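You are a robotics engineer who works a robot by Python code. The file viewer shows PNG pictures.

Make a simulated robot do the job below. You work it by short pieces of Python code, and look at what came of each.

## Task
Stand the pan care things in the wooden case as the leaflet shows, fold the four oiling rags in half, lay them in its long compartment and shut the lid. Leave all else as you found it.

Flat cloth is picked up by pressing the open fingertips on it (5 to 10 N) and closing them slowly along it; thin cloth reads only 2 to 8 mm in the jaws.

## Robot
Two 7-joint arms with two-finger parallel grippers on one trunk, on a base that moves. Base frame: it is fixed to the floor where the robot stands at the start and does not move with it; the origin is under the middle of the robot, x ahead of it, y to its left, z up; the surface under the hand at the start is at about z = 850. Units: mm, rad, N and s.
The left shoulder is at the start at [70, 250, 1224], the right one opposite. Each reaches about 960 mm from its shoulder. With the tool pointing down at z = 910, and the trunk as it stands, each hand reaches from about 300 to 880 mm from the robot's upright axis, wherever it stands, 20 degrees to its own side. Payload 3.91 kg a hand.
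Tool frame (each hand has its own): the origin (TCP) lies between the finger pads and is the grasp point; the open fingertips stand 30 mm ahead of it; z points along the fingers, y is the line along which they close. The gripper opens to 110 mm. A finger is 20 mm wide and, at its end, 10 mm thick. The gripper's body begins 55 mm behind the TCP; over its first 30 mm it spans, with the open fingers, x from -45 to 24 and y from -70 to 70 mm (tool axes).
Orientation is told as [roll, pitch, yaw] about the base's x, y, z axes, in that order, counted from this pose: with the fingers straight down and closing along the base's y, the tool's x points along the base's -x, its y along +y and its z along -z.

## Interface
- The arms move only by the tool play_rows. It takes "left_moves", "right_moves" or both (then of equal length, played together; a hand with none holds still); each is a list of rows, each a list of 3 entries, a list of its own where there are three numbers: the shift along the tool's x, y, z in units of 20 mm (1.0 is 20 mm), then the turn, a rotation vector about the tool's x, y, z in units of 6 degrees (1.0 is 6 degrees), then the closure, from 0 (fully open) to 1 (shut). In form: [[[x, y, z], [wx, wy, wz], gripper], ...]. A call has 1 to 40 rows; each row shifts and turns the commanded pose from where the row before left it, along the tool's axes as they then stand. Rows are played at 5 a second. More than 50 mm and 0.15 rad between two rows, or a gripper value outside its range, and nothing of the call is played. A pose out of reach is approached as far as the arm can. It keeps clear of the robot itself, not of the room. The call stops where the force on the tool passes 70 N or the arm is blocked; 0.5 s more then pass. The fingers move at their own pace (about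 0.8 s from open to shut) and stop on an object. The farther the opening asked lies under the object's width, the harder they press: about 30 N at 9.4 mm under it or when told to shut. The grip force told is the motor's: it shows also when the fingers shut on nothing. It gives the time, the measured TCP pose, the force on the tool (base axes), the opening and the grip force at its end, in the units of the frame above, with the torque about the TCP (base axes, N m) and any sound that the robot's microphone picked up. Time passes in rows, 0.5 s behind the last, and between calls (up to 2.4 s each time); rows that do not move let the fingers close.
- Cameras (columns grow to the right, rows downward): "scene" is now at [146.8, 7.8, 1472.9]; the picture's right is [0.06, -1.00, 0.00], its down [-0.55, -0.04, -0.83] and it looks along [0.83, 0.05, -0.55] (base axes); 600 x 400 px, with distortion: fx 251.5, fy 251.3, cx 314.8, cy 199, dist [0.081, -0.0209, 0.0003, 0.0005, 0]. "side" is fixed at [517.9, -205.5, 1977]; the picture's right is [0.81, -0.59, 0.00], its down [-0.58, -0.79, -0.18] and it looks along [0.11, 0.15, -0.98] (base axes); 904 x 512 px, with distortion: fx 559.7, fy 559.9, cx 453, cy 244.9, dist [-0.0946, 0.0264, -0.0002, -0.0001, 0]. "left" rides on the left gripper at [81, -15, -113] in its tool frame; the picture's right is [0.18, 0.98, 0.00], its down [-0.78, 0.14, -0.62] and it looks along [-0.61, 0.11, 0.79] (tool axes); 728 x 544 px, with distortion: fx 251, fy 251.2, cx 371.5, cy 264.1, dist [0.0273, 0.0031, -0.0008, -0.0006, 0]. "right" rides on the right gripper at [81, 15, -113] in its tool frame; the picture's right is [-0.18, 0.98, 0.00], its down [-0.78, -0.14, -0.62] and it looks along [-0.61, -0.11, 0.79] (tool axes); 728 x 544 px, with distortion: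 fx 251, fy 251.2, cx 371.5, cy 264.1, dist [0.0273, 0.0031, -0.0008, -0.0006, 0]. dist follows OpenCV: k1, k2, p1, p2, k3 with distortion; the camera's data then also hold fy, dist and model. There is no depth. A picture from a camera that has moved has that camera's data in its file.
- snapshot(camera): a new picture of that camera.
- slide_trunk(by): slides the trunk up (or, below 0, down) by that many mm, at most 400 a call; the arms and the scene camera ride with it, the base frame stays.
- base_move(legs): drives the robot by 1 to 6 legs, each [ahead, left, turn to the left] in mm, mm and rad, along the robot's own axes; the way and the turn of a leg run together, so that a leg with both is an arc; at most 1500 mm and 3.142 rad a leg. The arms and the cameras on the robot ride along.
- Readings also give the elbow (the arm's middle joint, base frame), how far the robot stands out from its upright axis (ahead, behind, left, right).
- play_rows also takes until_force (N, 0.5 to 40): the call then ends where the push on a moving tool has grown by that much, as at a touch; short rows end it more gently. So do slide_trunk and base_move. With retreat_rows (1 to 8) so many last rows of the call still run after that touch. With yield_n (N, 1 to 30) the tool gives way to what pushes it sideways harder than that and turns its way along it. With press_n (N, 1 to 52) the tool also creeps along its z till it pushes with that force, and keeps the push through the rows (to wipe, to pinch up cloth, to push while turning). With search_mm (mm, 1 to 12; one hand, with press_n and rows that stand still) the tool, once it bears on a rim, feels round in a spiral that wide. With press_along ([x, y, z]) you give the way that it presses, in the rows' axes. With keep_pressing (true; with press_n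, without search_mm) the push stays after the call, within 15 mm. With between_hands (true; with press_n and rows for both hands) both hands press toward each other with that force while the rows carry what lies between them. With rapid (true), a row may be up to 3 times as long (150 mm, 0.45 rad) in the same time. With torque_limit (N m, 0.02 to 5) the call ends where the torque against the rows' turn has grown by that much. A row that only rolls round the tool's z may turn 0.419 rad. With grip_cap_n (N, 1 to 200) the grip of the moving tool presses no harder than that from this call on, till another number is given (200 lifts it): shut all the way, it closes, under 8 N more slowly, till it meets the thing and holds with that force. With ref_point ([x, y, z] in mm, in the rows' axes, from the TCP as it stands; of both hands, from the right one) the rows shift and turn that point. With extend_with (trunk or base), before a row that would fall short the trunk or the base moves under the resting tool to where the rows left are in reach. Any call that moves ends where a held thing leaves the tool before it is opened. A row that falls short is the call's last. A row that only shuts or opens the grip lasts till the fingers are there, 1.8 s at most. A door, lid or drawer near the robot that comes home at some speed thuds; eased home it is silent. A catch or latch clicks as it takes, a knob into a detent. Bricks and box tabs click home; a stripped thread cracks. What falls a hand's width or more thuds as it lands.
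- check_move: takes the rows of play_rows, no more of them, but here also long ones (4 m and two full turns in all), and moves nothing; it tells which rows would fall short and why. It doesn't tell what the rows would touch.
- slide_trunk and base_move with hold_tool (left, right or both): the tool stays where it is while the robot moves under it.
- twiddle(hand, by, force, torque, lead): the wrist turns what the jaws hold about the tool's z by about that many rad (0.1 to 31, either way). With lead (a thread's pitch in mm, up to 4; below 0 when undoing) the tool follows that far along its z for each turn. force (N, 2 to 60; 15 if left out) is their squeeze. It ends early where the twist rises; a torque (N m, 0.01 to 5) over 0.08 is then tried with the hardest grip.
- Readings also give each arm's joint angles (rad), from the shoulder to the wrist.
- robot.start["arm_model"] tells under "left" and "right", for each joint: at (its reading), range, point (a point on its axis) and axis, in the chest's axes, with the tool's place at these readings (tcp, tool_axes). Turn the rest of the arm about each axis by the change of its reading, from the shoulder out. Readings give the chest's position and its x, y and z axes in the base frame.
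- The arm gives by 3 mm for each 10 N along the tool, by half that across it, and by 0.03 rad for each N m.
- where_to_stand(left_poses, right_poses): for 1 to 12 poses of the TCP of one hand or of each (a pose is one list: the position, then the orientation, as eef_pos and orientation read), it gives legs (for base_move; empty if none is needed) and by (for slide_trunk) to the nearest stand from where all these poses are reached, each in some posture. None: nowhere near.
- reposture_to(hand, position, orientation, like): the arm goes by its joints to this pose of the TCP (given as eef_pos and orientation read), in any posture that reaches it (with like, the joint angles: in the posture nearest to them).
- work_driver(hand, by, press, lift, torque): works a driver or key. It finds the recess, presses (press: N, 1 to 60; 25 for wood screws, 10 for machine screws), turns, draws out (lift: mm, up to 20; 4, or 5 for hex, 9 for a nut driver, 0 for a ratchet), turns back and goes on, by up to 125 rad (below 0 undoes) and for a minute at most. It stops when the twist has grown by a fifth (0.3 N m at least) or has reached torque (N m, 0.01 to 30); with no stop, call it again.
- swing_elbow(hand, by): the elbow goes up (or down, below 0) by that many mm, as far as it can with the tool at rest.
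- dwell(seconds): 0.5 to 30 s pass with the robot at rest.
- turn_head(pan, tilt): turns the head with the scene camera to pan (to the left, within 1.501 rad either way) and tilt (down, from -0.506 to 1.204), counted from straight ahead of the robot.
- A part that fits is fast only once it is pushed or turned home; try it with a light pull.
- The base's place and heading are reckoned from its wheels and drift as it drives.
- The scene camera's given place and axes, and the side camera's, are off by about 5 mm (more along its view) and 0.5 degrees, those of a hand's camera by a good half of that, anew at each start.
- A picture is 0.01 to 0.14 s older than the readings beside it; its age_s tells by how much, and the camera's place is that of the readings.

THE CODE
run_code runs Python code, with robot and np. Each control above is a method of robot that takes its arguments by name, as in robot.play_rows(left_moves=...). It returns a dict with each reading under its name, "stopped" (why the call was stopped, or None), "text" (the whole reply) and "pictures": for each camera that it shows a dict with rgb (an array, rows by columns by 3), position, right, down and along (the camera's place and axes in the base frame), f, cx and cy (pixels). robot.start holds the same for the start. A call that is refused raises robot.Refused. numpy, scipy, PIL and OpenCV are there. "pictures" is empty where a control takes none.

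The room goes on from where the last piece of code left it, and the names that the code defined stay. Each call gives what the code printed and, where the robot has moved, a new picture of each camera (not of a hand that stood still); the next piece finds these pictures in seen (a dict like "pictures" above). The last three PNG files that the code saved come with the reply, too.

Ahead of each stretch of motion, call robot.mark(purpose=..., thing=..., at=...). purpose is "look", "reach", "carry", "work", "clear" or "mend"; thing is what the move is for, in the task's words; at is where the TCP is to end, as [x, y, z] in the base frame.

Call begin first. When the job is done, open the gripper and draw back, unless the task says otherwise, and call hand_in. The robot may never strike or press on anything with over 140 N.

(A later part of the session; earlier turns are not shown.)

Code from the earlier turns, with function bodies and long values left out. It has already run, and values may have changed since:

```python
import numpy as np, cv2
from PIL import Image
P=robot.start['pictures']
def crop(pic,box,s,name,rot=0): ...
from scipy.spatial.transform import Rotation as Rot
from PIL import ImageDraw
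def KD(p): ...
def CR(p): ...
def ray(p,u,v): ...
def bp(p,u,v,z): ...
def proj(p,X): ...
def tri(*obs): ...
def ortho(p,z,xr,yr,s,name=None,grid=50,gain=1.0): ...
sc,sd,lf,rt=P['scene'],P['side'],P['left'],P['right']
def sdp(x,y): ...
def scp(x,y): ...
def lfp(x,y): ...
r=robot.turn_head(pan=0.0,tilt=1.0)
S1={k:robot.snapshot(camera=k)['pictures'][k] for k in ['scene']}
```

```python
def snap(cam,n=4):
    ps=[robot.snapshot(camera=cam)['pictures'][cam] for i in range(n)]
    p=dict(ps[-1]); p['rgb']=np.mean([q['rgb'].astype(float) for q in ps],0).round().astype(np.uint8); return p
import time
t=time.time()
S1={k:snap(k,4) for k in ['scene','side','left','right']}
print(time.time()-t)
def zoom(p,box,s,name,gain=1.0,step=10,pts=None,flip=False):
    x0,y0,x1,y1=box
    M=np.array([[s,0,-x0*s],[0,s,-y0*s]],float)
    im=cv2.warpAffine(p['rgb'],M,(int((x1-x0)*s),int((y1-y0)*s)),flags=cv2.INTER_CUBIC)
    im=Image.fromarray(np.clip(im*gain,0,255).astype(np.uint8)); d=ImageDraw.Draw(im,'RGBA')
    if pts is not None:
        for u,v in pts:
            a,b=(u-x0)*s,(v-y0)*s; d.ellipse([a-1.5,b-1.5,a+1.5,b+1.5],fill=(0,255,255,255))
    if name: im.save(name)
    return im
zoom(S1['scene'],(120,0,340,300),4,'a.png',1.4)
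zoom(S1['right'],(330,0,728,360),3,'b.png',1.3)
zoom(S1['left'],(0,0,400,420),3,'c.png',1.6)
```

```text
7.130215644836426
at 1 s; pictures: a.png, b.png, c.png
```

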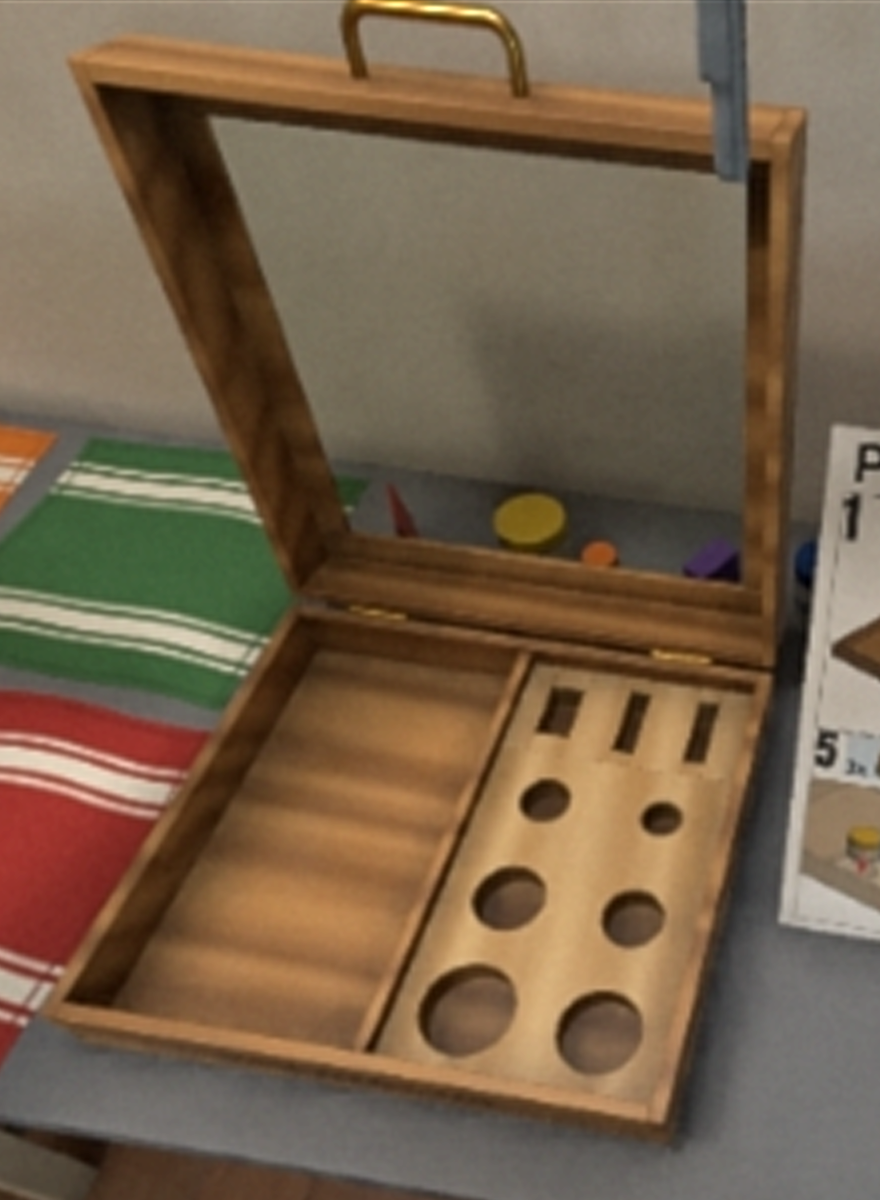

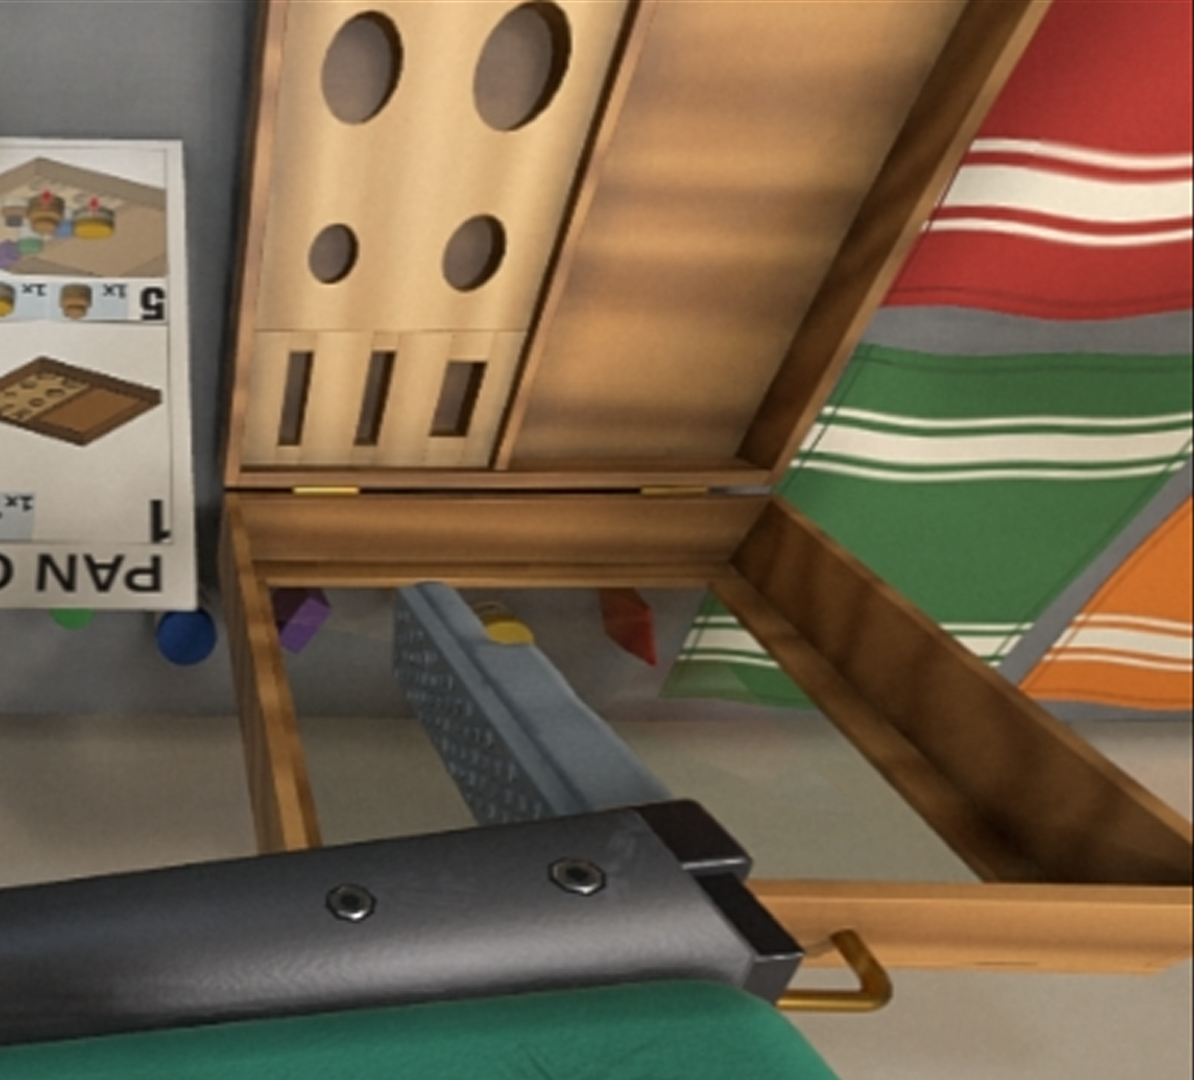

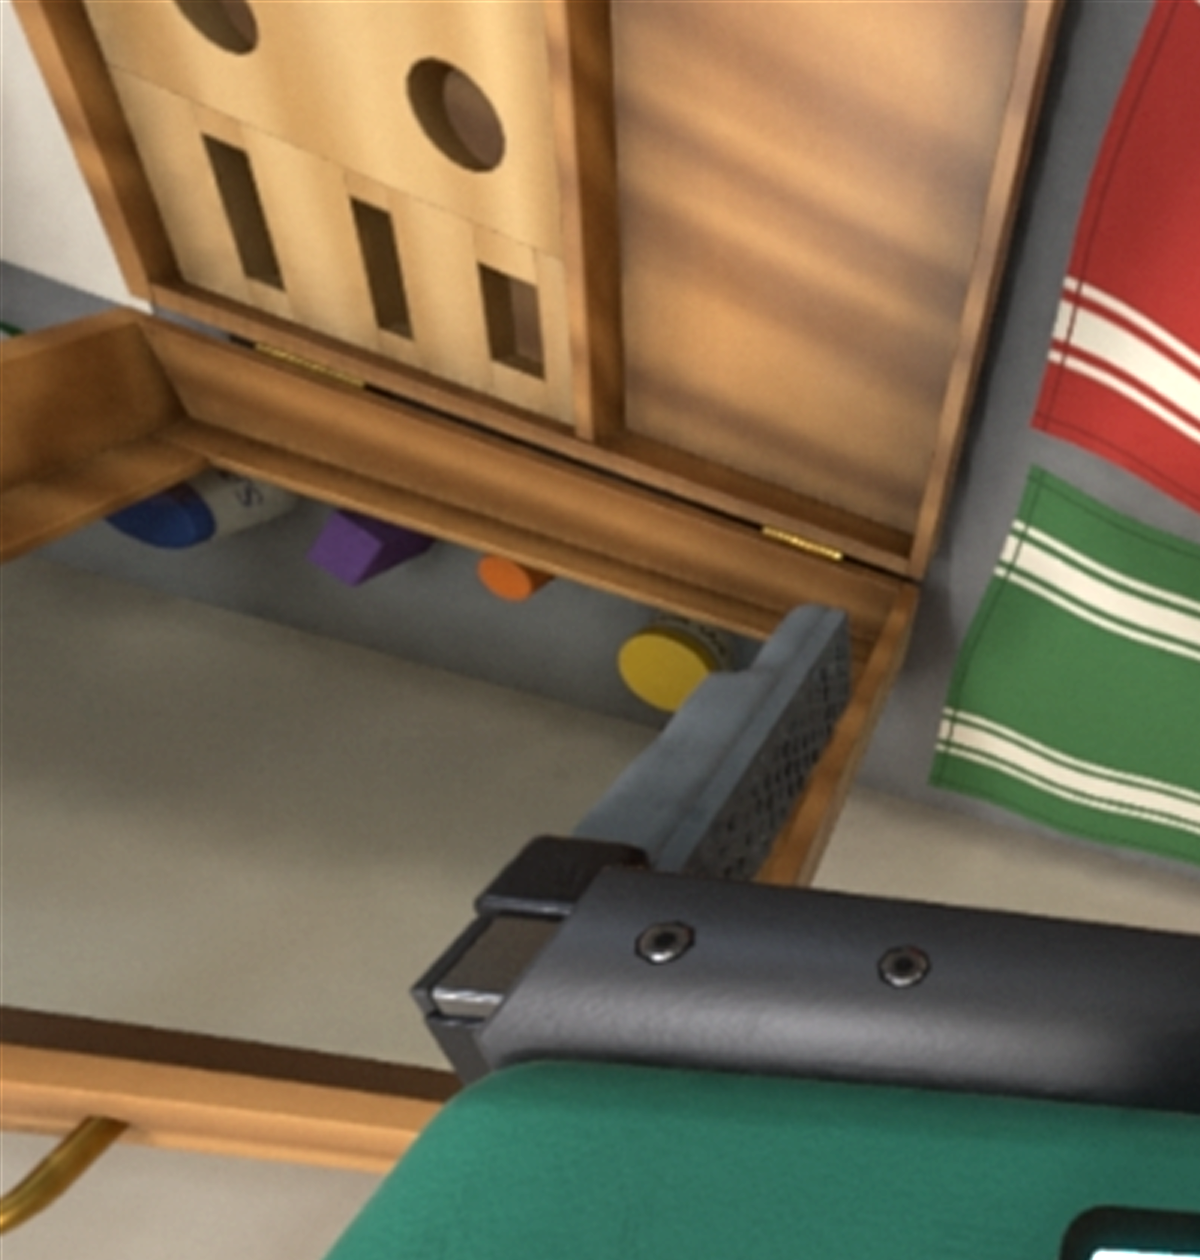

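```python
from scipy.optimize import least_squares
A=lambda x,y:('scene',120+x/4,y/4); B=lambda x,y:('right',330+x/3,y/3); C=lambda x,y:('left',x/3,y/3)
D=lambda x,y:('side',)+sdp(x,y)[1:]
E=lambda x,y:('scene',(x+.5)/2.4-.5,(y+.5)/2.4-.5)
obs={
'sR_BL':[A(697,703),B(300,445),C(285,291)],'sR_BR':[A(719,706),B(278,445),C(247,275)],'sR_FL':[A(684,761),B(313,351),C(245,150)],'sR_FR':[A(706,764),B(291,351),C(203,133)],
'sM_BL':[A(631,693),B(377,444),C(414,341)],'sM_BR':[A(651,696),B(354,444),C(379,327)],'sM_FL':[A(612,750),B(396,350),C(388,212)],'sM_FR':[A(635,753),B(372,350),C(351,197)],
'sP_BL':[A(553,686),B(466,436),C(546,380)],'sP_BR':[A(585,690),B(429,436),C(491,358)],'sP_FL':[A(535,732),B(487,361),C(537,286)],'sP_FR':[A(570,737),B(449,361),C(478,262)],
'h_green':[A(545,800),B(474,253),C(456,114)],'h_orange':[A(661,818),B(333,253)],'h_blue':[A(509,898),B(522,65)],'h_brown':[A(633,918),B(362,67)],
'h_yellow':[A(468,1010),D(338,594)],'h_brush':[A(599,1032),D(372,676)],
'cFL':[A(46,1009),D(194,386)],'cFR':[A(668,1124),D(340,752)],'cBL':[A(297,603),B(775,485),C(921,579),D(520,246)],'cBR':[A(773,672),B(226,486),C(150,300),D(683,594)],
'hingeL':[A(377,612),B(674,490),C(803,543),D(548,300)],'hingeR':[A(681,657),B(326,490),C(308,365),D(651,523)],
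'divB':[A(526,655),B(502,469),C(586,437)],'divF':[A(362,1048),D(274,560)],
'lidTRi':[A(792,139),D(727,452)],'lidTRo':[A(806,109),D(802,430)],'lidTLi':[A(68,60),D(514,8)],
'hdlLbase':[A(359,74),B(845,937),C(108,1123),D(625,155)],'hdlRbase':[A(520,93),D(676,258)],
'orange':[A(600,552),C(504,577),D(689,403)],'yellow':[A(529,518),C(664,668)],
'purple':[A(712,558),B(305,625),C(347,549)],'blue':[B(186,637),C(160,516),D(802,561)],
'redtip':[A(389,484),B(656,667)],
'redragBR':[C(1031,426),D(422,272)],'greenragFR':[A(218,710),C(1031,465),D(441,256)],'greenragBR':[A(369,480),B(659,696),C(928,786),D(692,155)],
'leafTL':[A(833,425),B(196,609),D(664,592)],'leafBL':[A(780,922),B(182,141)],'leafTR':[E(1370,311),('right',33,194.5),D(943,1193)],'leafBR':[E(1189,630),('right',124,37.5)],
'brush':[E(915,621),D(514,937)],'brown':[E(1033,682),D(517,1066)],
}
cams=['scene','side','left','right']; sig={'scene':(5,.009),'side':(5,.009),'left':(4,.007),'right':(4,.007)}
def adj(p,d):
    q=dict(p); R=Rot.from_rotvec(d[3:]).as_matrix()@CR(p); q['position']=p['position']+d[:3]; q['right'],q['down'],q['along']=R.T; return q
names=list(obs); X0=np.array([tri(*[(S1[c],u,v) for c,u,v in obs[n]])[0] for n in names])
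def res(x):
    cs={c:adj(S1[c],x[6*i:6*i+6]) for i,c in enumerate(cams)}; X=x[24:].reshape(-1,3); r=[]
    for n,Xi in zip(names,X):
        for c,u,v in obs[n]: r+=list((proj(cs[c],Xi)[0]-[u,v])/0.5)
    for i,c in enumerate(cams): r+=list(x[6*i:6*i+3]/sig[c][0])+list(x[6*i+3:6*i+6]/sig[c][1])
    return np.array(r)
sol=least_squares(res,np.r_[np.zeros(24),X0.ravel()],loss='soft_l1',x_scale=np.r_[np.tile([1,1,1,.002,.002,.002],4),np.ones(X0.size)])
print(np.sqrt(np.mean(sol.fun**2)))
for i,c in enumerate(cams): print(c,sol.x[6*i:6*i+3],np.degrees(sol.x[6*i+3:6*i+6]))
W=dict(zip(names,sol.x[24:].reshape(-1,3)))
CAL0={c:sol.x[6*i:6*i+6] for i,c in enumerate(cams)}
d=W['cBL']-W['cBR']+W['cFL']-W['cFR']; ang=np.arctan2(-d[0],d[1]); print(np.degrees(ang))
RT=Rot.from_euler('z',ang).as_matrix()
for n in names: print(n,W[n].round(1),(RT.T@W[n]).round(1))
```

```text
0.7664275270496167
scene [ 3.323  1.918 -0.745] [ 0.272  0.16  -0.094]
side [-3.328  0.769  2.034] [ 0.416 -0.233  0.332]
left [-2.875 -0.286 -4.006] [0.254 0.344 0.075]
right [ 2.878 -1.432  2.462] [-0.277 -0.065 -0.335]
-10.604574736802382
sR_BL [559.6  60.1 882. ] [539. 162. 882.]
sR_BR [556.9  46.2 881.2] [538.9 147.9 881.2]
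sR_FL [509.3  68.9 881.6] [488.  161.5 881.6]
sR_FR [507.1  55.6 881.5] [488.2 148.  881.5]
sM_BL [568.6 108.2 881.7] [538.9 210.9 881.7]
sM_BR [566.1  94.  880.9] [539.1 196.6 880.9]
sM_FL [518.3 117.2 882.3] [487.9 210.6 882.3]
sM_FR [516.3 103.3 881. ] [488.5 196.5 881. ]
sP_BL [574.  163.2 881.1] [534.2 266.1 881.1]
sP_BR [569.4 140.4 881.5] [533.9 242.7 881.5]
sP_FL [533.8 170.7 881.5] [493.2 266.1 881.5]
sP_FR [529.5 148.  881.9] [493.2 242.9 881.9]
h_green [478.6 156.8 881.8] [441.6 242.3 881.8]
h_orange [464.6  80.6 882.3] [441.8 164.7 882.3]
h_blue [408.2 170.3 881.8] [369.9 242.5 881.8]
h_brown [394.   93.8 882.4] [370.1 164.7 882.4]
h_yellow [338.1 183.5 879.5] [298.6 242.6 879.5]
h_brush [324.4 107.7 879.5] [299.1 165.5 879.5]
cFL [335.3 404.2 899.5] [255.2 459.  899.5]
cFR [270.7  65.8 891.3] [254.  114.5 891.3]
cBL [636.1 349.8 895.1] [560.8 460.9 895.1]
cBR [573.8  10.3 891.8] [562.1 115.7 891.8]
hingeL [625.6 287.7 899.6] [562.  398.  899.6]
hingeR [584.4  72.2 901.2] [561.1 178.5 901.2]
divB [593.9 182.6 892.9] [550.1 288.8 892.9]
divF [311.8 233.  895.7] [263.6 286.4 895.7]
lidTRi [ 627.9    3.6 1203.1] [ 616.5  119.1 1203.1]
lidTRo [ 674.7   -8.5 1193.6] [ 664.8  115.8 1193.6]
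lidTLi [ 690.9  337.8 1201.7] [ 617.   459.1 1201.7]
hdlLbase [ 690.6  205.4 1199.6] [ 641.1  328.9 1199.6]
hdlRbase [ 676.   127.3 1199.2] [ 641.   249.5 1199.2]
orange [669.2 135.2 914.1] [632.8 256.1 914.1]
yellow [723.7 196.7 894.6] [675.1 326.5 894.6]
purple [672.8  55.3 905.9] [651.1 178.2 905.9]
blue [670.1 -27.2 902.6] [663.6  96.6 902.6]
redtip [753.  305.4 903.6] [684.  438.7 903.6]
redragBR [554.5 400.4 853.6] [471.3 495.6 853.6]
greenragFR [575.1 403.1 853.4] [491.1 502.1 853.4]
greenragBR [818.8 351.1 851.3] [740.2 495.8 851.3]
leafTL [ 553.3  -22.6 1111. ] [ 548.    79.6 1111. ]
leafBL [403.5   5.2 856.1] [395.6  79.4 856.1]
leafTR [ 475.1 -433.8 1112.8] [ 546.8 -338.9 1112.8]
leafBR [ 326.8 -408.1  854.3] [ 396.3 -341.   854.3]
brush [ 311.  -137.2  913.3] [331.  -77.6 913.3]
brown [ 258.9 -220.7  921. ] [ 295.1 -169.3  921. ]
at 1 s; pictures: none, as the robot has not moved
```

```python
R0=np.diag([-1.,1,-1])
def o2R(o): return Rot.from_euler('xyz',o).as_matrix()@R0
def R2o(R): return Rot.from_matrix(R@R0.T).as_euler('xyz')
def Rz(d): return Rot.from_euler('z',d,degrees=True).as_matrix()
def Ry(d): return Rot.from_euler('y',d,degrees=True).as_matrix()
def Rx(d): return Rot.from_euler('x',d,degrees=True).as_matrix()
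AM=robot.start['arm_model']
def fk(hand,q,cp,cR):
    m=AM[hand]; R=np.eye(3); t=np.zeros(3); pts=[]; axs=[]
    for i in range(7):
        a=np.array(m['axis'][i]); a=a/np.linalg.norm(a); p=np.array(m['point'][i])
        pts.append(R@p+t); axs.append(R@a)
        Ri=Rot.from_rotvec(a*(q[i]-m['at'][i])).as_matrix()
        t=R@(p-Ri@p)+t; R=R@Ri
    tcp=R@np.array(m['tcp'])+t; TR=R@np.array(m['tool_axes']).T
    return np.array(pts)@cR.T+cp, cR@tcp+cp, cR@TR, np.array(axs)@cR.T
st=r
cp=np.array(st['chest position']); cR=np.array(st['chest axes']).T
for h in ['left','right']:
    pts,t,R,ax=fk(h,st[h+'_joint angles'],cp,cR); print(h,pts,t,R2o(R)); print(np.linalg.norm(pts[3]-pts[1]),np.linalg.norm(pts[5]-pts[3]),np.linalg.norm(t-pts[5]))
c=robot.check_move(right_moves=[[[0,0,5],[0,0,0],0]])
print(c)
def T(u,v,z): return RT@np.array([u,v,z],float)
a=float(ang)
rp=[list(T(*p))+[0,0,a] for p in [(660,425,912),(675,326,905),(641,15,912),(300,30,912),(299,165,930),(299,242,930),(318,-272,912)]]
lp=[list(T(*p))+[0,0,a-np.pi/2] for p in [(646,289,1245),(300,289,1120)]]
print(robot.where_to_stand(left_poses=lp,right_poses=rp))
```

```text
left [[  70.103  174.301 1224.545]
 [  70.103  249.901 1224.547]
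 [ 104.745  359.984 1257.352]
 [ 204.022  610.031 1337.511]
 [ 314.064  567.76  1360.068]
 [ 529.246  442.105 1395.137]
 [ 529.595  441.831 1340.135]] [ 530.381  441.249 1205.13 ] [-0.004 -0.006  0.   ]
400.48519921518147 370.5266954958072 190.0127976471045
right [[  70.101 -174.5   1224.499]
 [  70.101 -250.1   1224.497]
 [ 162.86  -298.428 1283.433]
 [ 386.47  -392.717 1424.445]
 [ 431.926 -284.214 1448.21 ]
 [ 493.826  -42.046 1477.14 ]
 [ 493.893  -41.896 1422.139]] [ 493.923  -41.665 1287.135] [ 0.002 -0.001  0.01 ]
400.5105556184595 370.502523416171 190.00558738232579
{'stopped': None, 'text': 'every row is in reach', 'every row is in reach': '', 'pictures': {}}
{'stopped': None, 'text': 'legs: [[150.0, 75.0, 0.0], [0.0, 0.0, 0.524]]\nby: 200.0', 'legs': [[150.0, 75.0, 0.0], [0.0, 0.0, 0.524]], 'by': 200.0, 'pictures': {}}
at 1 s; pictures: scene, side
```

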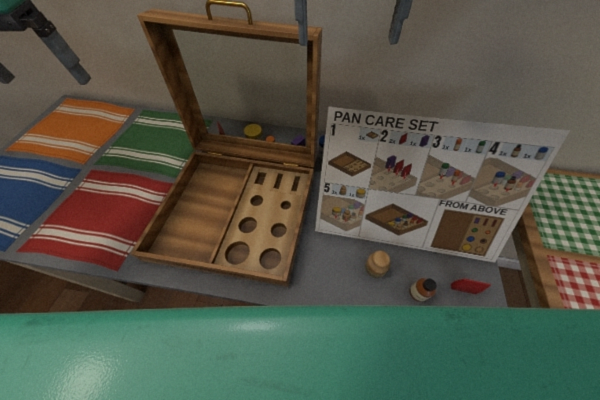

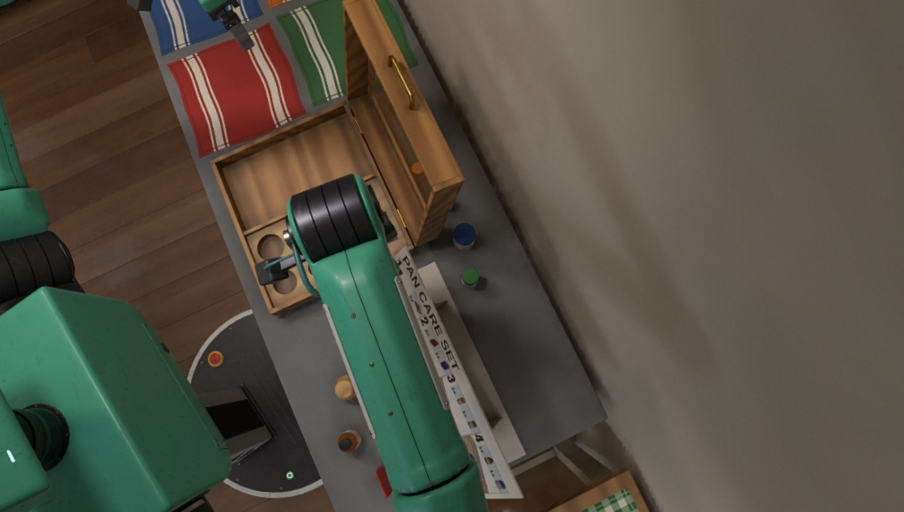

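```python
def U(p): return RT.T@np.array(p,float)
for px in [(57,288),(140,318),(232,470),(232,455)]: print(px,bp(sd,*px,1300).round(),bp(sd,*px,1200).round())
print('wall/table back',U(bp(adj(S1['right'],CAL0['right']),400,239,850)),U(bp(adj(S1['left'],CAL0['left']),100,209,850)),U(bp(adj(S1['side'],CAL0['side']),*sdp(1145,1003)[1:],850)))
print('table front',U(bp(adj(S1['side'],CAL0['side']),*sdp(295,745)[1:],850)),U(bp(adj(S1['side'],CAL0['side']),*sdp(45,110)[1:],850)))
print('green',U(bp(adj(S1['side'],CAL0['side']),*sdp(817,663)[1:],905)))
def segd(a,b,pts):
    d=b-a; t=np.clip((pts-a)@d/(d@d),0,1); return np.linalg.norm(pts-a-t[:,None]*d,axis=1).min()
LEAF=np.array([[396+(548-396)*s,v,856+255*s] for s in np.linspace(0,1,16) for v in np.linspace(-340,79.5,43)])
def lidpts(th):
    t=np.radians(th); d=np.array([-np.cos(t),0,np.sin(t)]); n=np.array([np.sin(t),0,np.cos(t)])
    return np.array([np.array([562,v,898])+d*s+n*k for s in np.linspace(0,309,21) for v in np.linspace(115,460,24) for k in (0,49)])
def elbow(S,Wp,sw,side):
    d=Wp-S; L=np.linalg.norm(d); d/=L; a=(400.5**2-370.5**2+L*L)/(2*L); h=np.sqrt(max(400.5**2-a*a,0))
    up=np.array([0,0,1.])-d*d[2]; up/=np.linalg.norm(up); out=np.cross(d,up)*side
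    return S+d*a+h*(up*np.cos(np.radians(sw))+out*np.sin(np.radians(sw))),L
def swivel(S,Eb,Wp,side):
    d=Wp-S; d/=np.linalg.norm(d); up=np.array([0,0,1.])-d*d[2]; up/=np.linalg.norm(up); out=np.cross(d,up)*side
    return np.degrees(np.arctan2((Eb-S)@out,(Eb-S)@up))
for h,s in (('right',1),('left',-1)):
    pts=fk(h,st[h+'_joint angles'],cp,cR)[0]; print(h,'swivel',swivel(pts[1],pts[3],pts[5],s))
for (ru,rv,hd,sz) in [(-20,330,10.6,1424),(-20,330,10.6,1324),(-20,280,10.6,1400)]:
  S=np.array([ru,rv,sz])+Rz(hd)@[70,-250,0]; print('stand',ru,rv,hd,sz,S)
  for n,p in dict(red=(660,425,1105),yel=(675,326,1090),ora=(633,256,1110),pur=(651,178,1105),blue=(664,97,1100),green=(641,15,1105),greent=(674,15,1100)).items():
    Wp=np.array(p,float); o=[]
    for sw in (0,30,60,90):
        Eb,L=elbow(S,Wp,sw,1); o.append((round(segd(Wp,Eb,LEAF)),round(segd(Wp,Eb,lidpts(30)))))
    print('  ',n,round(L),o)
zoom(S1['left'],(400,0,728,400),3,'a.png',2.5)
```

```text
(57, 288) [ 154.  148. 1300.] [ 101.  201. 1200.]
(140, 318) [ 226.   51. 1300.] [ 183.   89. 1200.]
(232, 470) [ 224. -167. 1300.] [ 181. -161. 1200.]
(232, 455) [ 234. -153. 1300.] [ 192. -145. 1200.]
wall/table back [763.6   125.306 850.   ] [760.174  95.298 850.   ] [ 763.389 -347.432  850.   ]
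table front [209.918 145.813 850.   ] [200.728 816.721 850.   ]
green [636.192  15.367 905.   ]
right swivel 74.94417680869005
left swivel 85.57087315095153
stand -20 330 10.6 1424 [  94.793   97.143 1424.   ]
   red 727 [(309, 179), (274, 179), (227, 179), (182, 179)]
   yel 708 [(238, 174), (207, 174), (163, 174), (118, 174)]
   ora 643 [(187, 170), (166, 170), (128, 170), (83, 170)]
   pur 646 [(131, 175), (116, 175), (89, 175), (53, 175)]
   blue 655 [(100, 178), (94, 178), (79, 178), (48, 178)]
   green 638 [(83, 197), (78, 197), (63, 197), (38, 197)]
   greent 669 [(104, 208), (97, 208), (78, 208), (47, 208)]
stand -20 330 10.6 1324 [  94.793   97.143 1324.   ]
   red 689 [(309, 179), (261, 179), (193, 179), (124, 178)]
   yel 666 [(238, 174), (197, 174), (138, 174), (73, 169)]
   ora 601 [(185, 170), (159, 170), (112, 170), (55, 168)]
   pur 603 [(129, 175), (110, 175), (79, 175), (37, 169)]
   blue 612 [(97, 178), (91, 178), (72, 178), (32, 177)]
   green 594 [(80, 197), (75, 197), (58, 197), (25, 197)]
   greent 626 [(102, 208), (93, 208), (71, 208), (31, 208)]
stand -20 280 10.6 1400 [  94.793   47.143 1400.   ]
   red 741 [(288, 179), (255, 179), (214, 179), (177, 179)]
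   yel 714 [(226, 174), (195, 174), (151, 174), (106, 174)]
   ora 646 [(183, 170), (160, 170), (122, 170), (74, 170)]
   pur 643 [(128, 175), (113, 175), (87, 175), (51, 175)]
   blue 645 [(99, 178), (95, 178), (80, 178), (48, 178)]
   green 622 [(83, 197), (79, 197), (65, 197), (37, 197)]
   greent 653 [(105, 208), (99, 208), (81, 208), (46, 208)]
at 1 s; pictures: a.png
```

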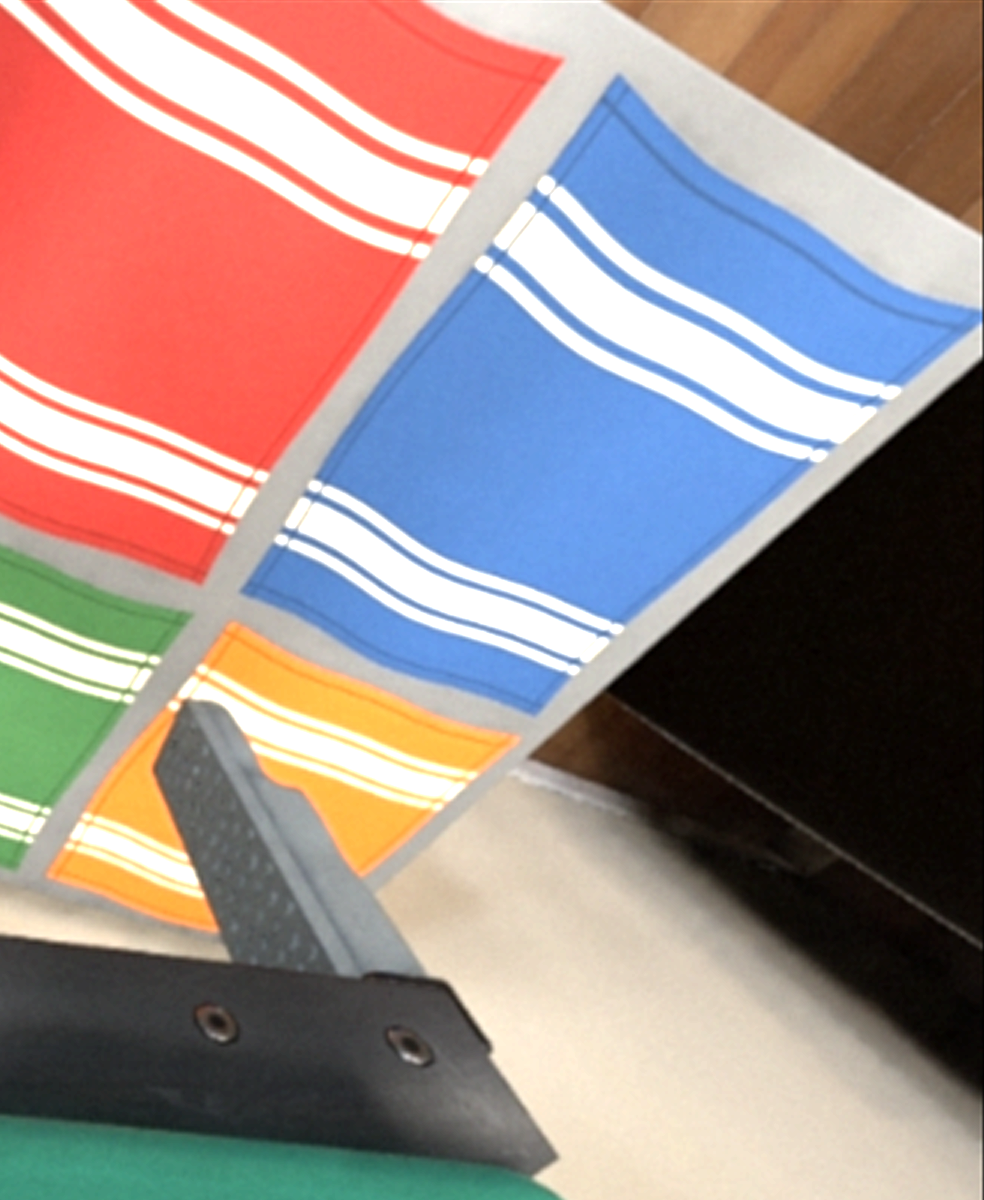

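```python
L1=adj(S1['left'],CAL0['left']); SC1=adj(S1['scene'],CAL0['scene']); SD1=adj(S1['side'],CAL0['side']); R1=adj(S1['right'],CAL0['right'])
f=U(bp(L1,603,232,0)); print('dark foot',f)
for z in (600,800,900,1000): print(z,U(bp(L1,727,314,z)))
print('table left end',U(bp(L1,727,112,850)),U(bp(L1,573,255,850)))
for z in (1200,1250,1300): print('chest',z,bp(SC1,300,306,z))
for n,px in dict(redFL=(587.5,19.5),redBL=(467.5,194.5),blueFR=(607,24),blueFL=(727,104),blueBL=(579,238),blueBR=(481,197),orFR=(477,207),orFL=(572.5,246),orBR=(416,292),grFL=(464,205),grBL=(407,289)).items(): print(n,U(bp(L1,*px,852)).round())
print('redFR',U(bp(SD1,*sdp(168,378)[1:],852)).round(),'orBL',U(bp(SC1,66,98,852)).round())
```

```text
dark foot [ 603.469 2054.138    0.   ]
600 [ 609.245 2106.939  600.   ]
800 [ 540.24  1656.242  800.   ]
900 [ 505.737 1430.893  900.   ]
1000 [ 471.234 1205.544 1000.   ]
table left end [ 234.826 1030.155  850.   ] [ 513.807 1041.142  850.   ]
chest 1200 [ 169.927   17.597 1200.   ]
chest 1250 [ 161.514   14.72  1250.   ]
chest 1300 [ 153.101   11.843 1300.   ]
redFL [227. 749. 852.]
redBL [476. 742. 852.]
blueFR [222. 776. 852.]
blueFL [ 229. 1016.  852.]
blueBL [ 475. 1014.  852.]
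blueBR [471. 768. 852.]
orFR [491. 774. 852.]
orFL [ 495. 1018.  852.]
orBR [739. 768. 852.]
grFL [496. 748. 852.]
grBL [738. 743. 852.]
redFR [223. 503. 852.] orBL [ 741. 1015.  852.]
at 1 s; pictures: none, as the robot has not moved
```

```python
def show(r,hands=('left','right')):
    if r.get('stopped'): print('STOPPED:',r['stopped'])
    for h in hands:
        if h+'_eef_pos' not in r: continue
        print(h,'uvz',U(r[h+'_eef_pos']).round(1),'ori',np.degrees(R2o(RT.T@o2R(r[h+'_orientation']))).round(1),'F',U(r[h+'_force']).round(1),'Tq',U(r[h+'_ft_torque']).round(2),'w',r[h+'_width'],'g',r[h+'_grasp_force'],'elb',U(r[h+'_elbow']).round(),'q',np.array(r[h+'_joint angles']).round(2))
    known=('t:','left_','right_','trunk travel','robot x','stands out','chest ','head pan')
    for l in r['text'].split('\n'):
        if not l.startswith(known) or 'mean' in l: print('  >',l)
    print('t',r.get('t'),'base',r.get('robot x, y, heading'),'chest',r.get('chest position'))
robot.mark(purpose="reach",thing="lid of the wooden case",at=list(T(646,289,1245)))
r=robot.slide_trunk(by=180,hold_tool='both'); show(r)
r=robot.base_move(legs=[[42,327,0]],hold_tool='both'); show(r); st=r
```

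```text
left uvz [ 443.   534.  1201.4] ori [-0.4 -0.1 10.6] F [-0.1  0.2  0.1] Tq [-0.02 -0.    0.01] w 110.0 g 0.1 elb [  93.  647. 1468.] q [ 2.07  1.22 -2.22  1.84  1.69 -1.36  0.56]
right uvz [ 496.2   52.5 1283.5] ori [ 0.2  0.2 11.2] F [-0.2  0.1 -0.2] Tq [ 0.   -0.02 -0.01] w 110.0 g 0.0 elb [ 487. -318. 1526.] q [ 1.92  0.44 -1.77  1.92 -1.29  1.42 -1.73]
t 4.5 base [-0.9, 1.5, 0.004] chest [5.3, 1.7, 1403.5]
left uvz [ 442.5  532.2 1202.7] ori [-0.4 -0.1 11. ] F [-0.1  0.1  0. ] Tq [-0.01 -0.01  0.01] w 110.0 g 0.1 elb [ 283.  845. 1526.] q [ 1.95  0.57 -2.05  2.04  1.75 -1.19  1.36]
right uvz [ 497.5   51.  1283.9] ori [ 0.1  0.1 11.5] F [-0.1  0.3  0.1] Tq [-0.04  0.   -0.01] w 110.0 g 0.0 elb [ 285. -255. 1454.] q [ 2.    1.29 -1.85  2.14 -1.4   1.62 -2.31]
t 11.7 base [42.3, 324.3, 0.006] chest [46.3, 324.1, 1404.8]
at 12 s; pictures: scene, side
```

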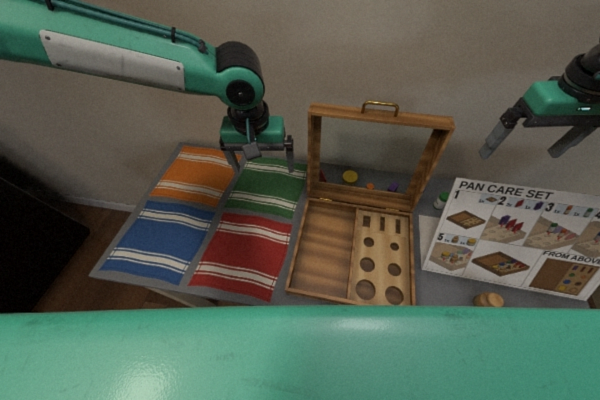

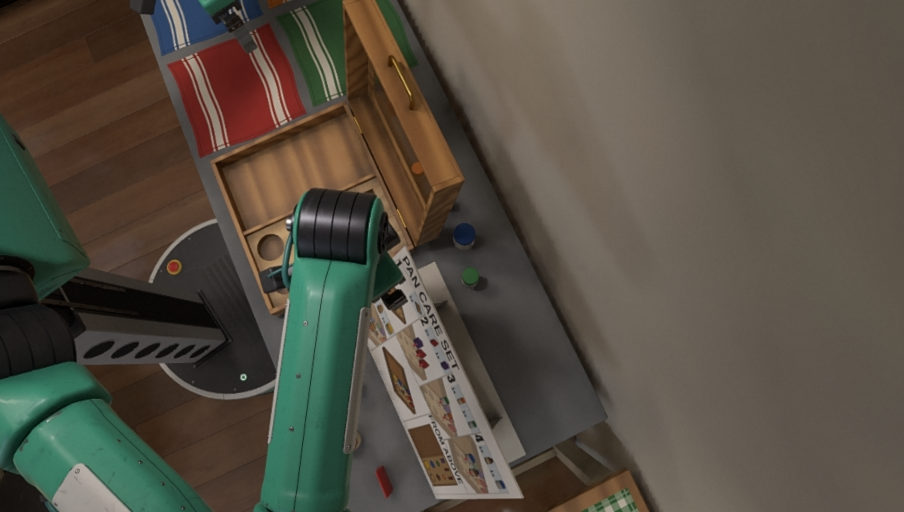

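```python
S2={k:snap(k,3) for k in ['scene','side','left','right']}
pts=np.array(list(W.values()))
zoom(S2['scene'],(270,80,470,320),4.5,'a.png',1.4,pts=proj(adj(S2['scene'],CAL0['scene']),pts))
zoom(S2['right'],(330,0,728,360),3,'b.png',1.3,pts=proj(adj(S2['right'],CAL0['right']),pts))
zoom(S2['left'],(0,0,400,420),2.5,'c.png',1.6,pts=proj(adj(S2['left'],CAL0['left']),pts))
```

```text
at 12 s; pictures: a.png, b.png, c.png
```

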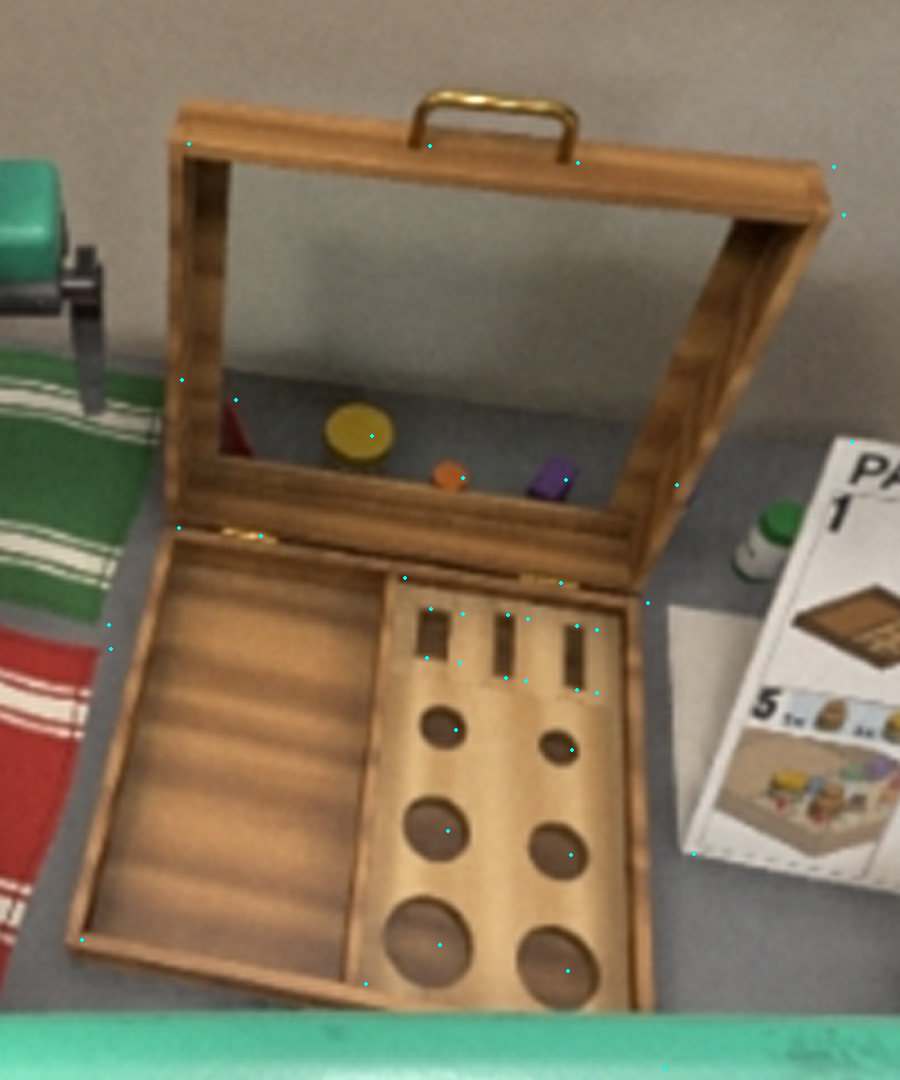

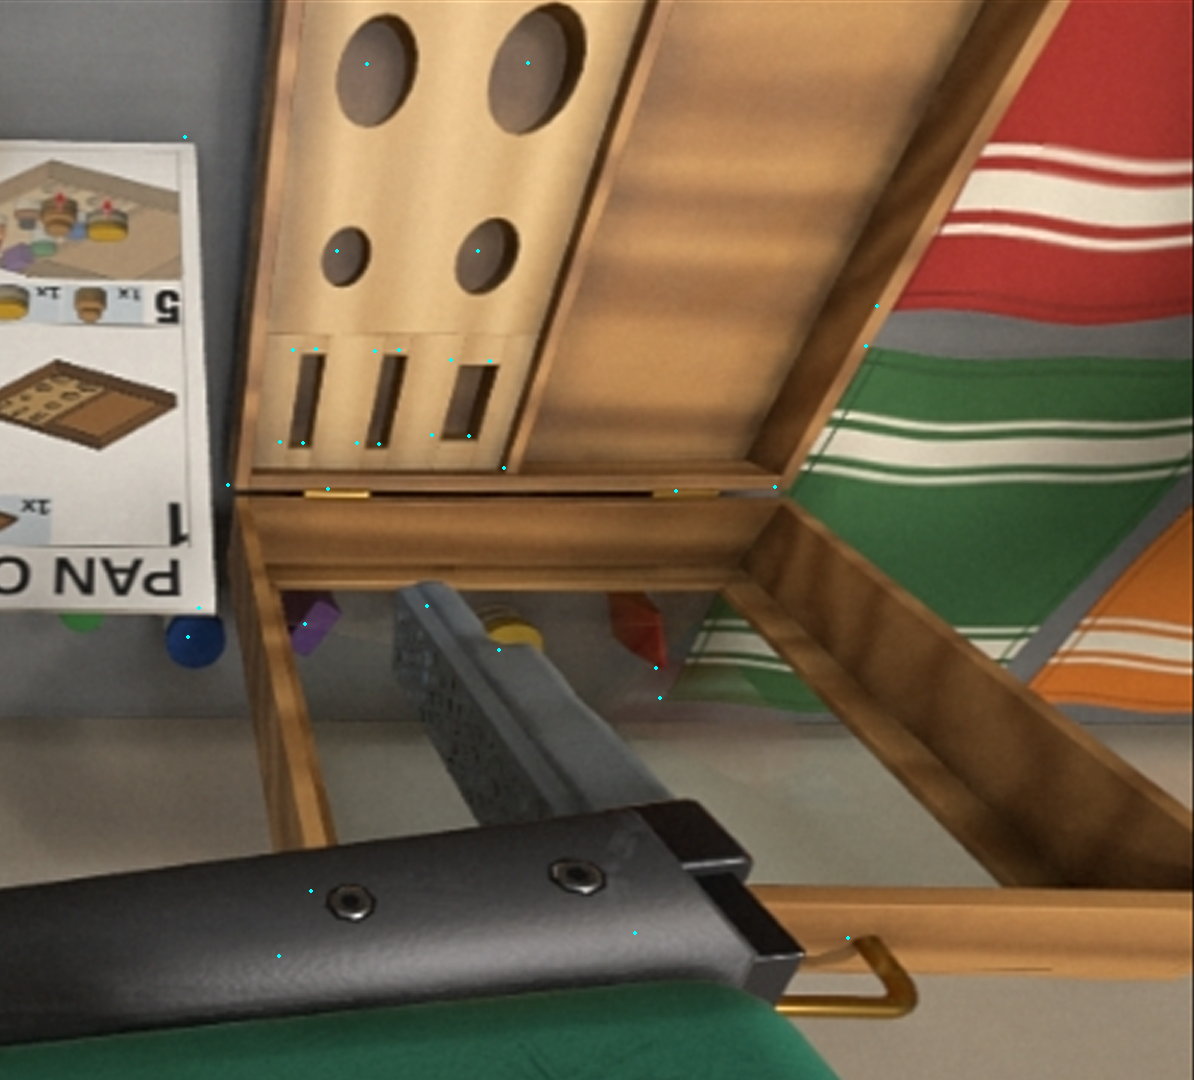

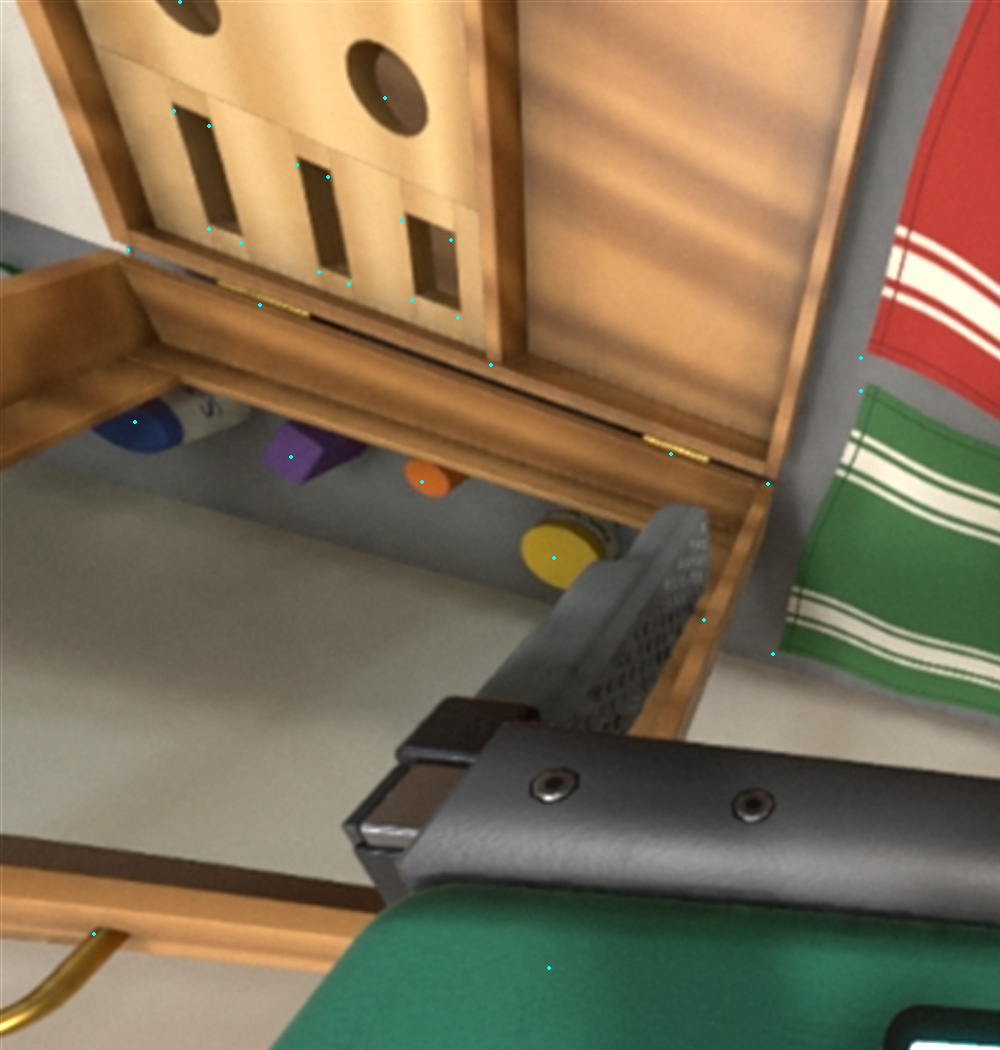

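```python
OFF=np.array([0.,7.,0.])
def T(u,v,z): return RT@(np.array([u,v,z],float)+OFF)
def U(p): return RT.T@np.array(p,float)-OFF
def Uv(f): return RT.T@np.array(f,float)
def camU(p):
    q=dict(p); q['position']=U(p['position']); q['right'],q['down'],q['along']=(RT.T@CR(p)).T; return q
# pose vector: u,v,z, tilt about u, tilt about v, yaw (deg), opening
def PR(x): return Rot.from_rotvec([x[3],x[4],0],degrees=True).as_matrix()@Rz(x[5])@R0
YAW={'left':11.,'right':11.}; GW={'left':110.,'right':110.}
def toP(pos,ori,hand):
    M=RT.T@o2R(ori)@R0.T; z=M[:,2]; ax=np.cross([0,0,1],z); s=np.linalg.norm(ax)
    tv=ax/s*np.arctan2(s,z[2]) if s>1e-9 else np.zeros(3)
    Y=Rot.from_rotvec(tv).as_matrix().T@M; y=np.degrees(np.arctan2(Y[1,0],Y[0,0])); y+=360*round((YAW[hand]-y)/360)
    return np.r_[U(pos),np.degrees(tv[:2]),y,GW[hand]]
def cur(hand): return toP(st[hand+'_eef_pos'],st[hand+'_orientation'],hand)
def show(r,hands=('left','right')):
    if r.get('stopped'): print('STOPPED:',r['stopped'])
    for h in hands:
        if h+'_eef_pos' not in r: continue
        print(h,toP(r[h+'_eef_pos'],r[h+'_orientation'],h)[:6].round(1),'F',Uv(r[h+'_force']).round(1),'Tq',Uv(r[h+'_ft_torque']).round(2),'w',r[h+'_width'],'g',r[h+'_grasp_force'],'elb',U(r[h+'_elbow']).round(),'q',np.array(r[h+'_joint angles']).round(2))
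    known=('t:','left_','right_','trunk travel','robot x','stands out','chest ','head pan')
    for l in r['text'].split('\n'):
        if not l.startswith(known) or 'mean' in l: print('  >',l)
def dense(x0,wps,v=200,w=36,dt=0.02):
    # waypoints: (pose, speed) or pose; None entries keep the value before
    out=[np.array(x0,float)]
    for wp in wps:
        sp=v
        if isinstance(wp,tuple): wp,sp=wp
        a=out[-1]
        if np.isscalar(wp): out+= [a.copy() for i in range(int(round(wp/dt)))]; continue
        b=np.array([a[i] if (i>=len(wp) or wp[i] is None) else wp[i] for i in range(7)],float)
        an=np.degrees(Rot.from_matrix(PR(a).T@PR(b)).magnitude()); an=max(an,abs(b[5]-a[5]))
        n=max(1,int(np.ceil(max(np.linalg.norm(b[:3]-a[:3])/sp,an/w,abs(b[6]-a[6])/130)/dt)))
        out+=[a+(b-a)*(i+1)/n for i in range(n)]
    return np.array(out)
def smooth(X,blend=0.4,dt=0.02):
    k=max(1,int(round(blend/dt)))
    Xp=np.vstack([np.repeat(X[:1],k-1,0),X,np.repeat(X[-1:],k-1,0)])
    return np.stack([np.convolve(Xp[:,i],np.ones(k)/k,'valid') for i in range(X.shape[1])],1)
def sample(X,n):
    t=np.linspace(0,len(X)-1,n+1); return np.stack([np.interp(t,np.arange(len(X)),X[:,i]) for i in range(X.shape[1])],1)
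def torows(Ps):
    rows=[]
    for a,b in zip(Ps[:-1],Ps[1:]):
        Ra=PR(a); rows.append([[float(z) for z in Ra.T@(b[:3]-a[:3])/20],[float(z) for z in Rot.from_matrix(Ra.T@PR(b)).as_rotvec(degrees=True)/6],float(np.clip(1-b[6]/110,0,1))])
    return rows
def plan(left=None,right=None,v=200,w=36,blend=0.4,start=None,stretch=True):
    Xs={h:smooth(dense((start or {}).get(h,cur(h)),wp,v,w),blend) for h,wp in (('left',left),('right',right)) if wp is not None}
    if not stretch:
        m=max(len(X) for X in Xs.values()); Xs={h:np.vstack([X,np.repeat(X[-1:],m-len(X),0)]) for h,X in Xs.items()}
    n=max(1,int(np.ceil((max(len(X) for X in Xs.values())-1)/10)))
    return {h:sample(X,n) for h,X in Xs.items()}
def chk(Ps):
    n=len(next(iter(Ps.values())))-1
    if n>40:
        idx=np.unique(np.linspace(0,n,41).round().astype(int)); Ps={h:X[idx] for h,X in Ps.items()}
    return robot.check_move(**{h+'_moves':torows(X) for h,X in Ps.items()})['text']
CMD={}
def play(Ps,quiet=False,**kw):
    global st
    rows={h:torows(X) for h,X in Ps.items()}; n=len(next(iter(rows.values()))); k=int(np.ceil(n/40)); m=int(np.ceil(n/k))
    for i in range(0,n,m):
        r=robot.play_rows(**{h+'_moves':R[i:i+m] for h,R in rows.items()},**kw); st=r
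        for h,X in Ps.items():
            j=min(i+m,n); YAW[h]=X[j][5]; GW[h]=X[j][6]; CMD[h]=X[j].copy()
        if r['stopped']: break
    if not quiet: show(r,tuple(Ps))
    return r
def go(left=None,right=None,v=200,w=36,blend=0.4,start=None,stretch=True,check=True,quiet=False,**kw):
    Ps=plan(left,right,v,w,blend,start,stretch)
    if check:
        c=chk(Ps)
        if not c.startswith('every row'): print('NOT PLAYED:',c); raise RuntimeError(c)
    return play(Ps,quiet,**kw)
def mark(purpose,thing,x): robot.mark(purpose=purpose,thing=thing,at=[float(round(a,1)) for a in T(*x[:3])])
mark("reach","lid of the wooden case",[643,289,1242])
go(left=[[540,410,1290,0,4,-45,80],[654,289,1295,0,10,-90,45]])
HL=snap('left',3); zoom(HL,(150,60,600,420),2.6,'a.png',1.4,pts=proj(camU(HL),[[646,289,1227],[641,329,1199],[641,249,1199],[562,398,899],[562,178,899],[617,119,1203],[665,116,1194]]))
```

```text
left [ 652.5  289.8 1296.1    0.1   10.   -89.9] F [ 0.   0.  -0.1] Tq [-0.    0.01  0.  ] w 46.4 g 0.1 elb [ 393.  527. 1472.] q [ 1.76 -0.27 -1.71  0.67  1.95 -1.72 -0.82]
  > left joints allow a turn about the tool's z of: [2.094, -3.84]
at 16 s; pictures: scene, left, side, a.png
```

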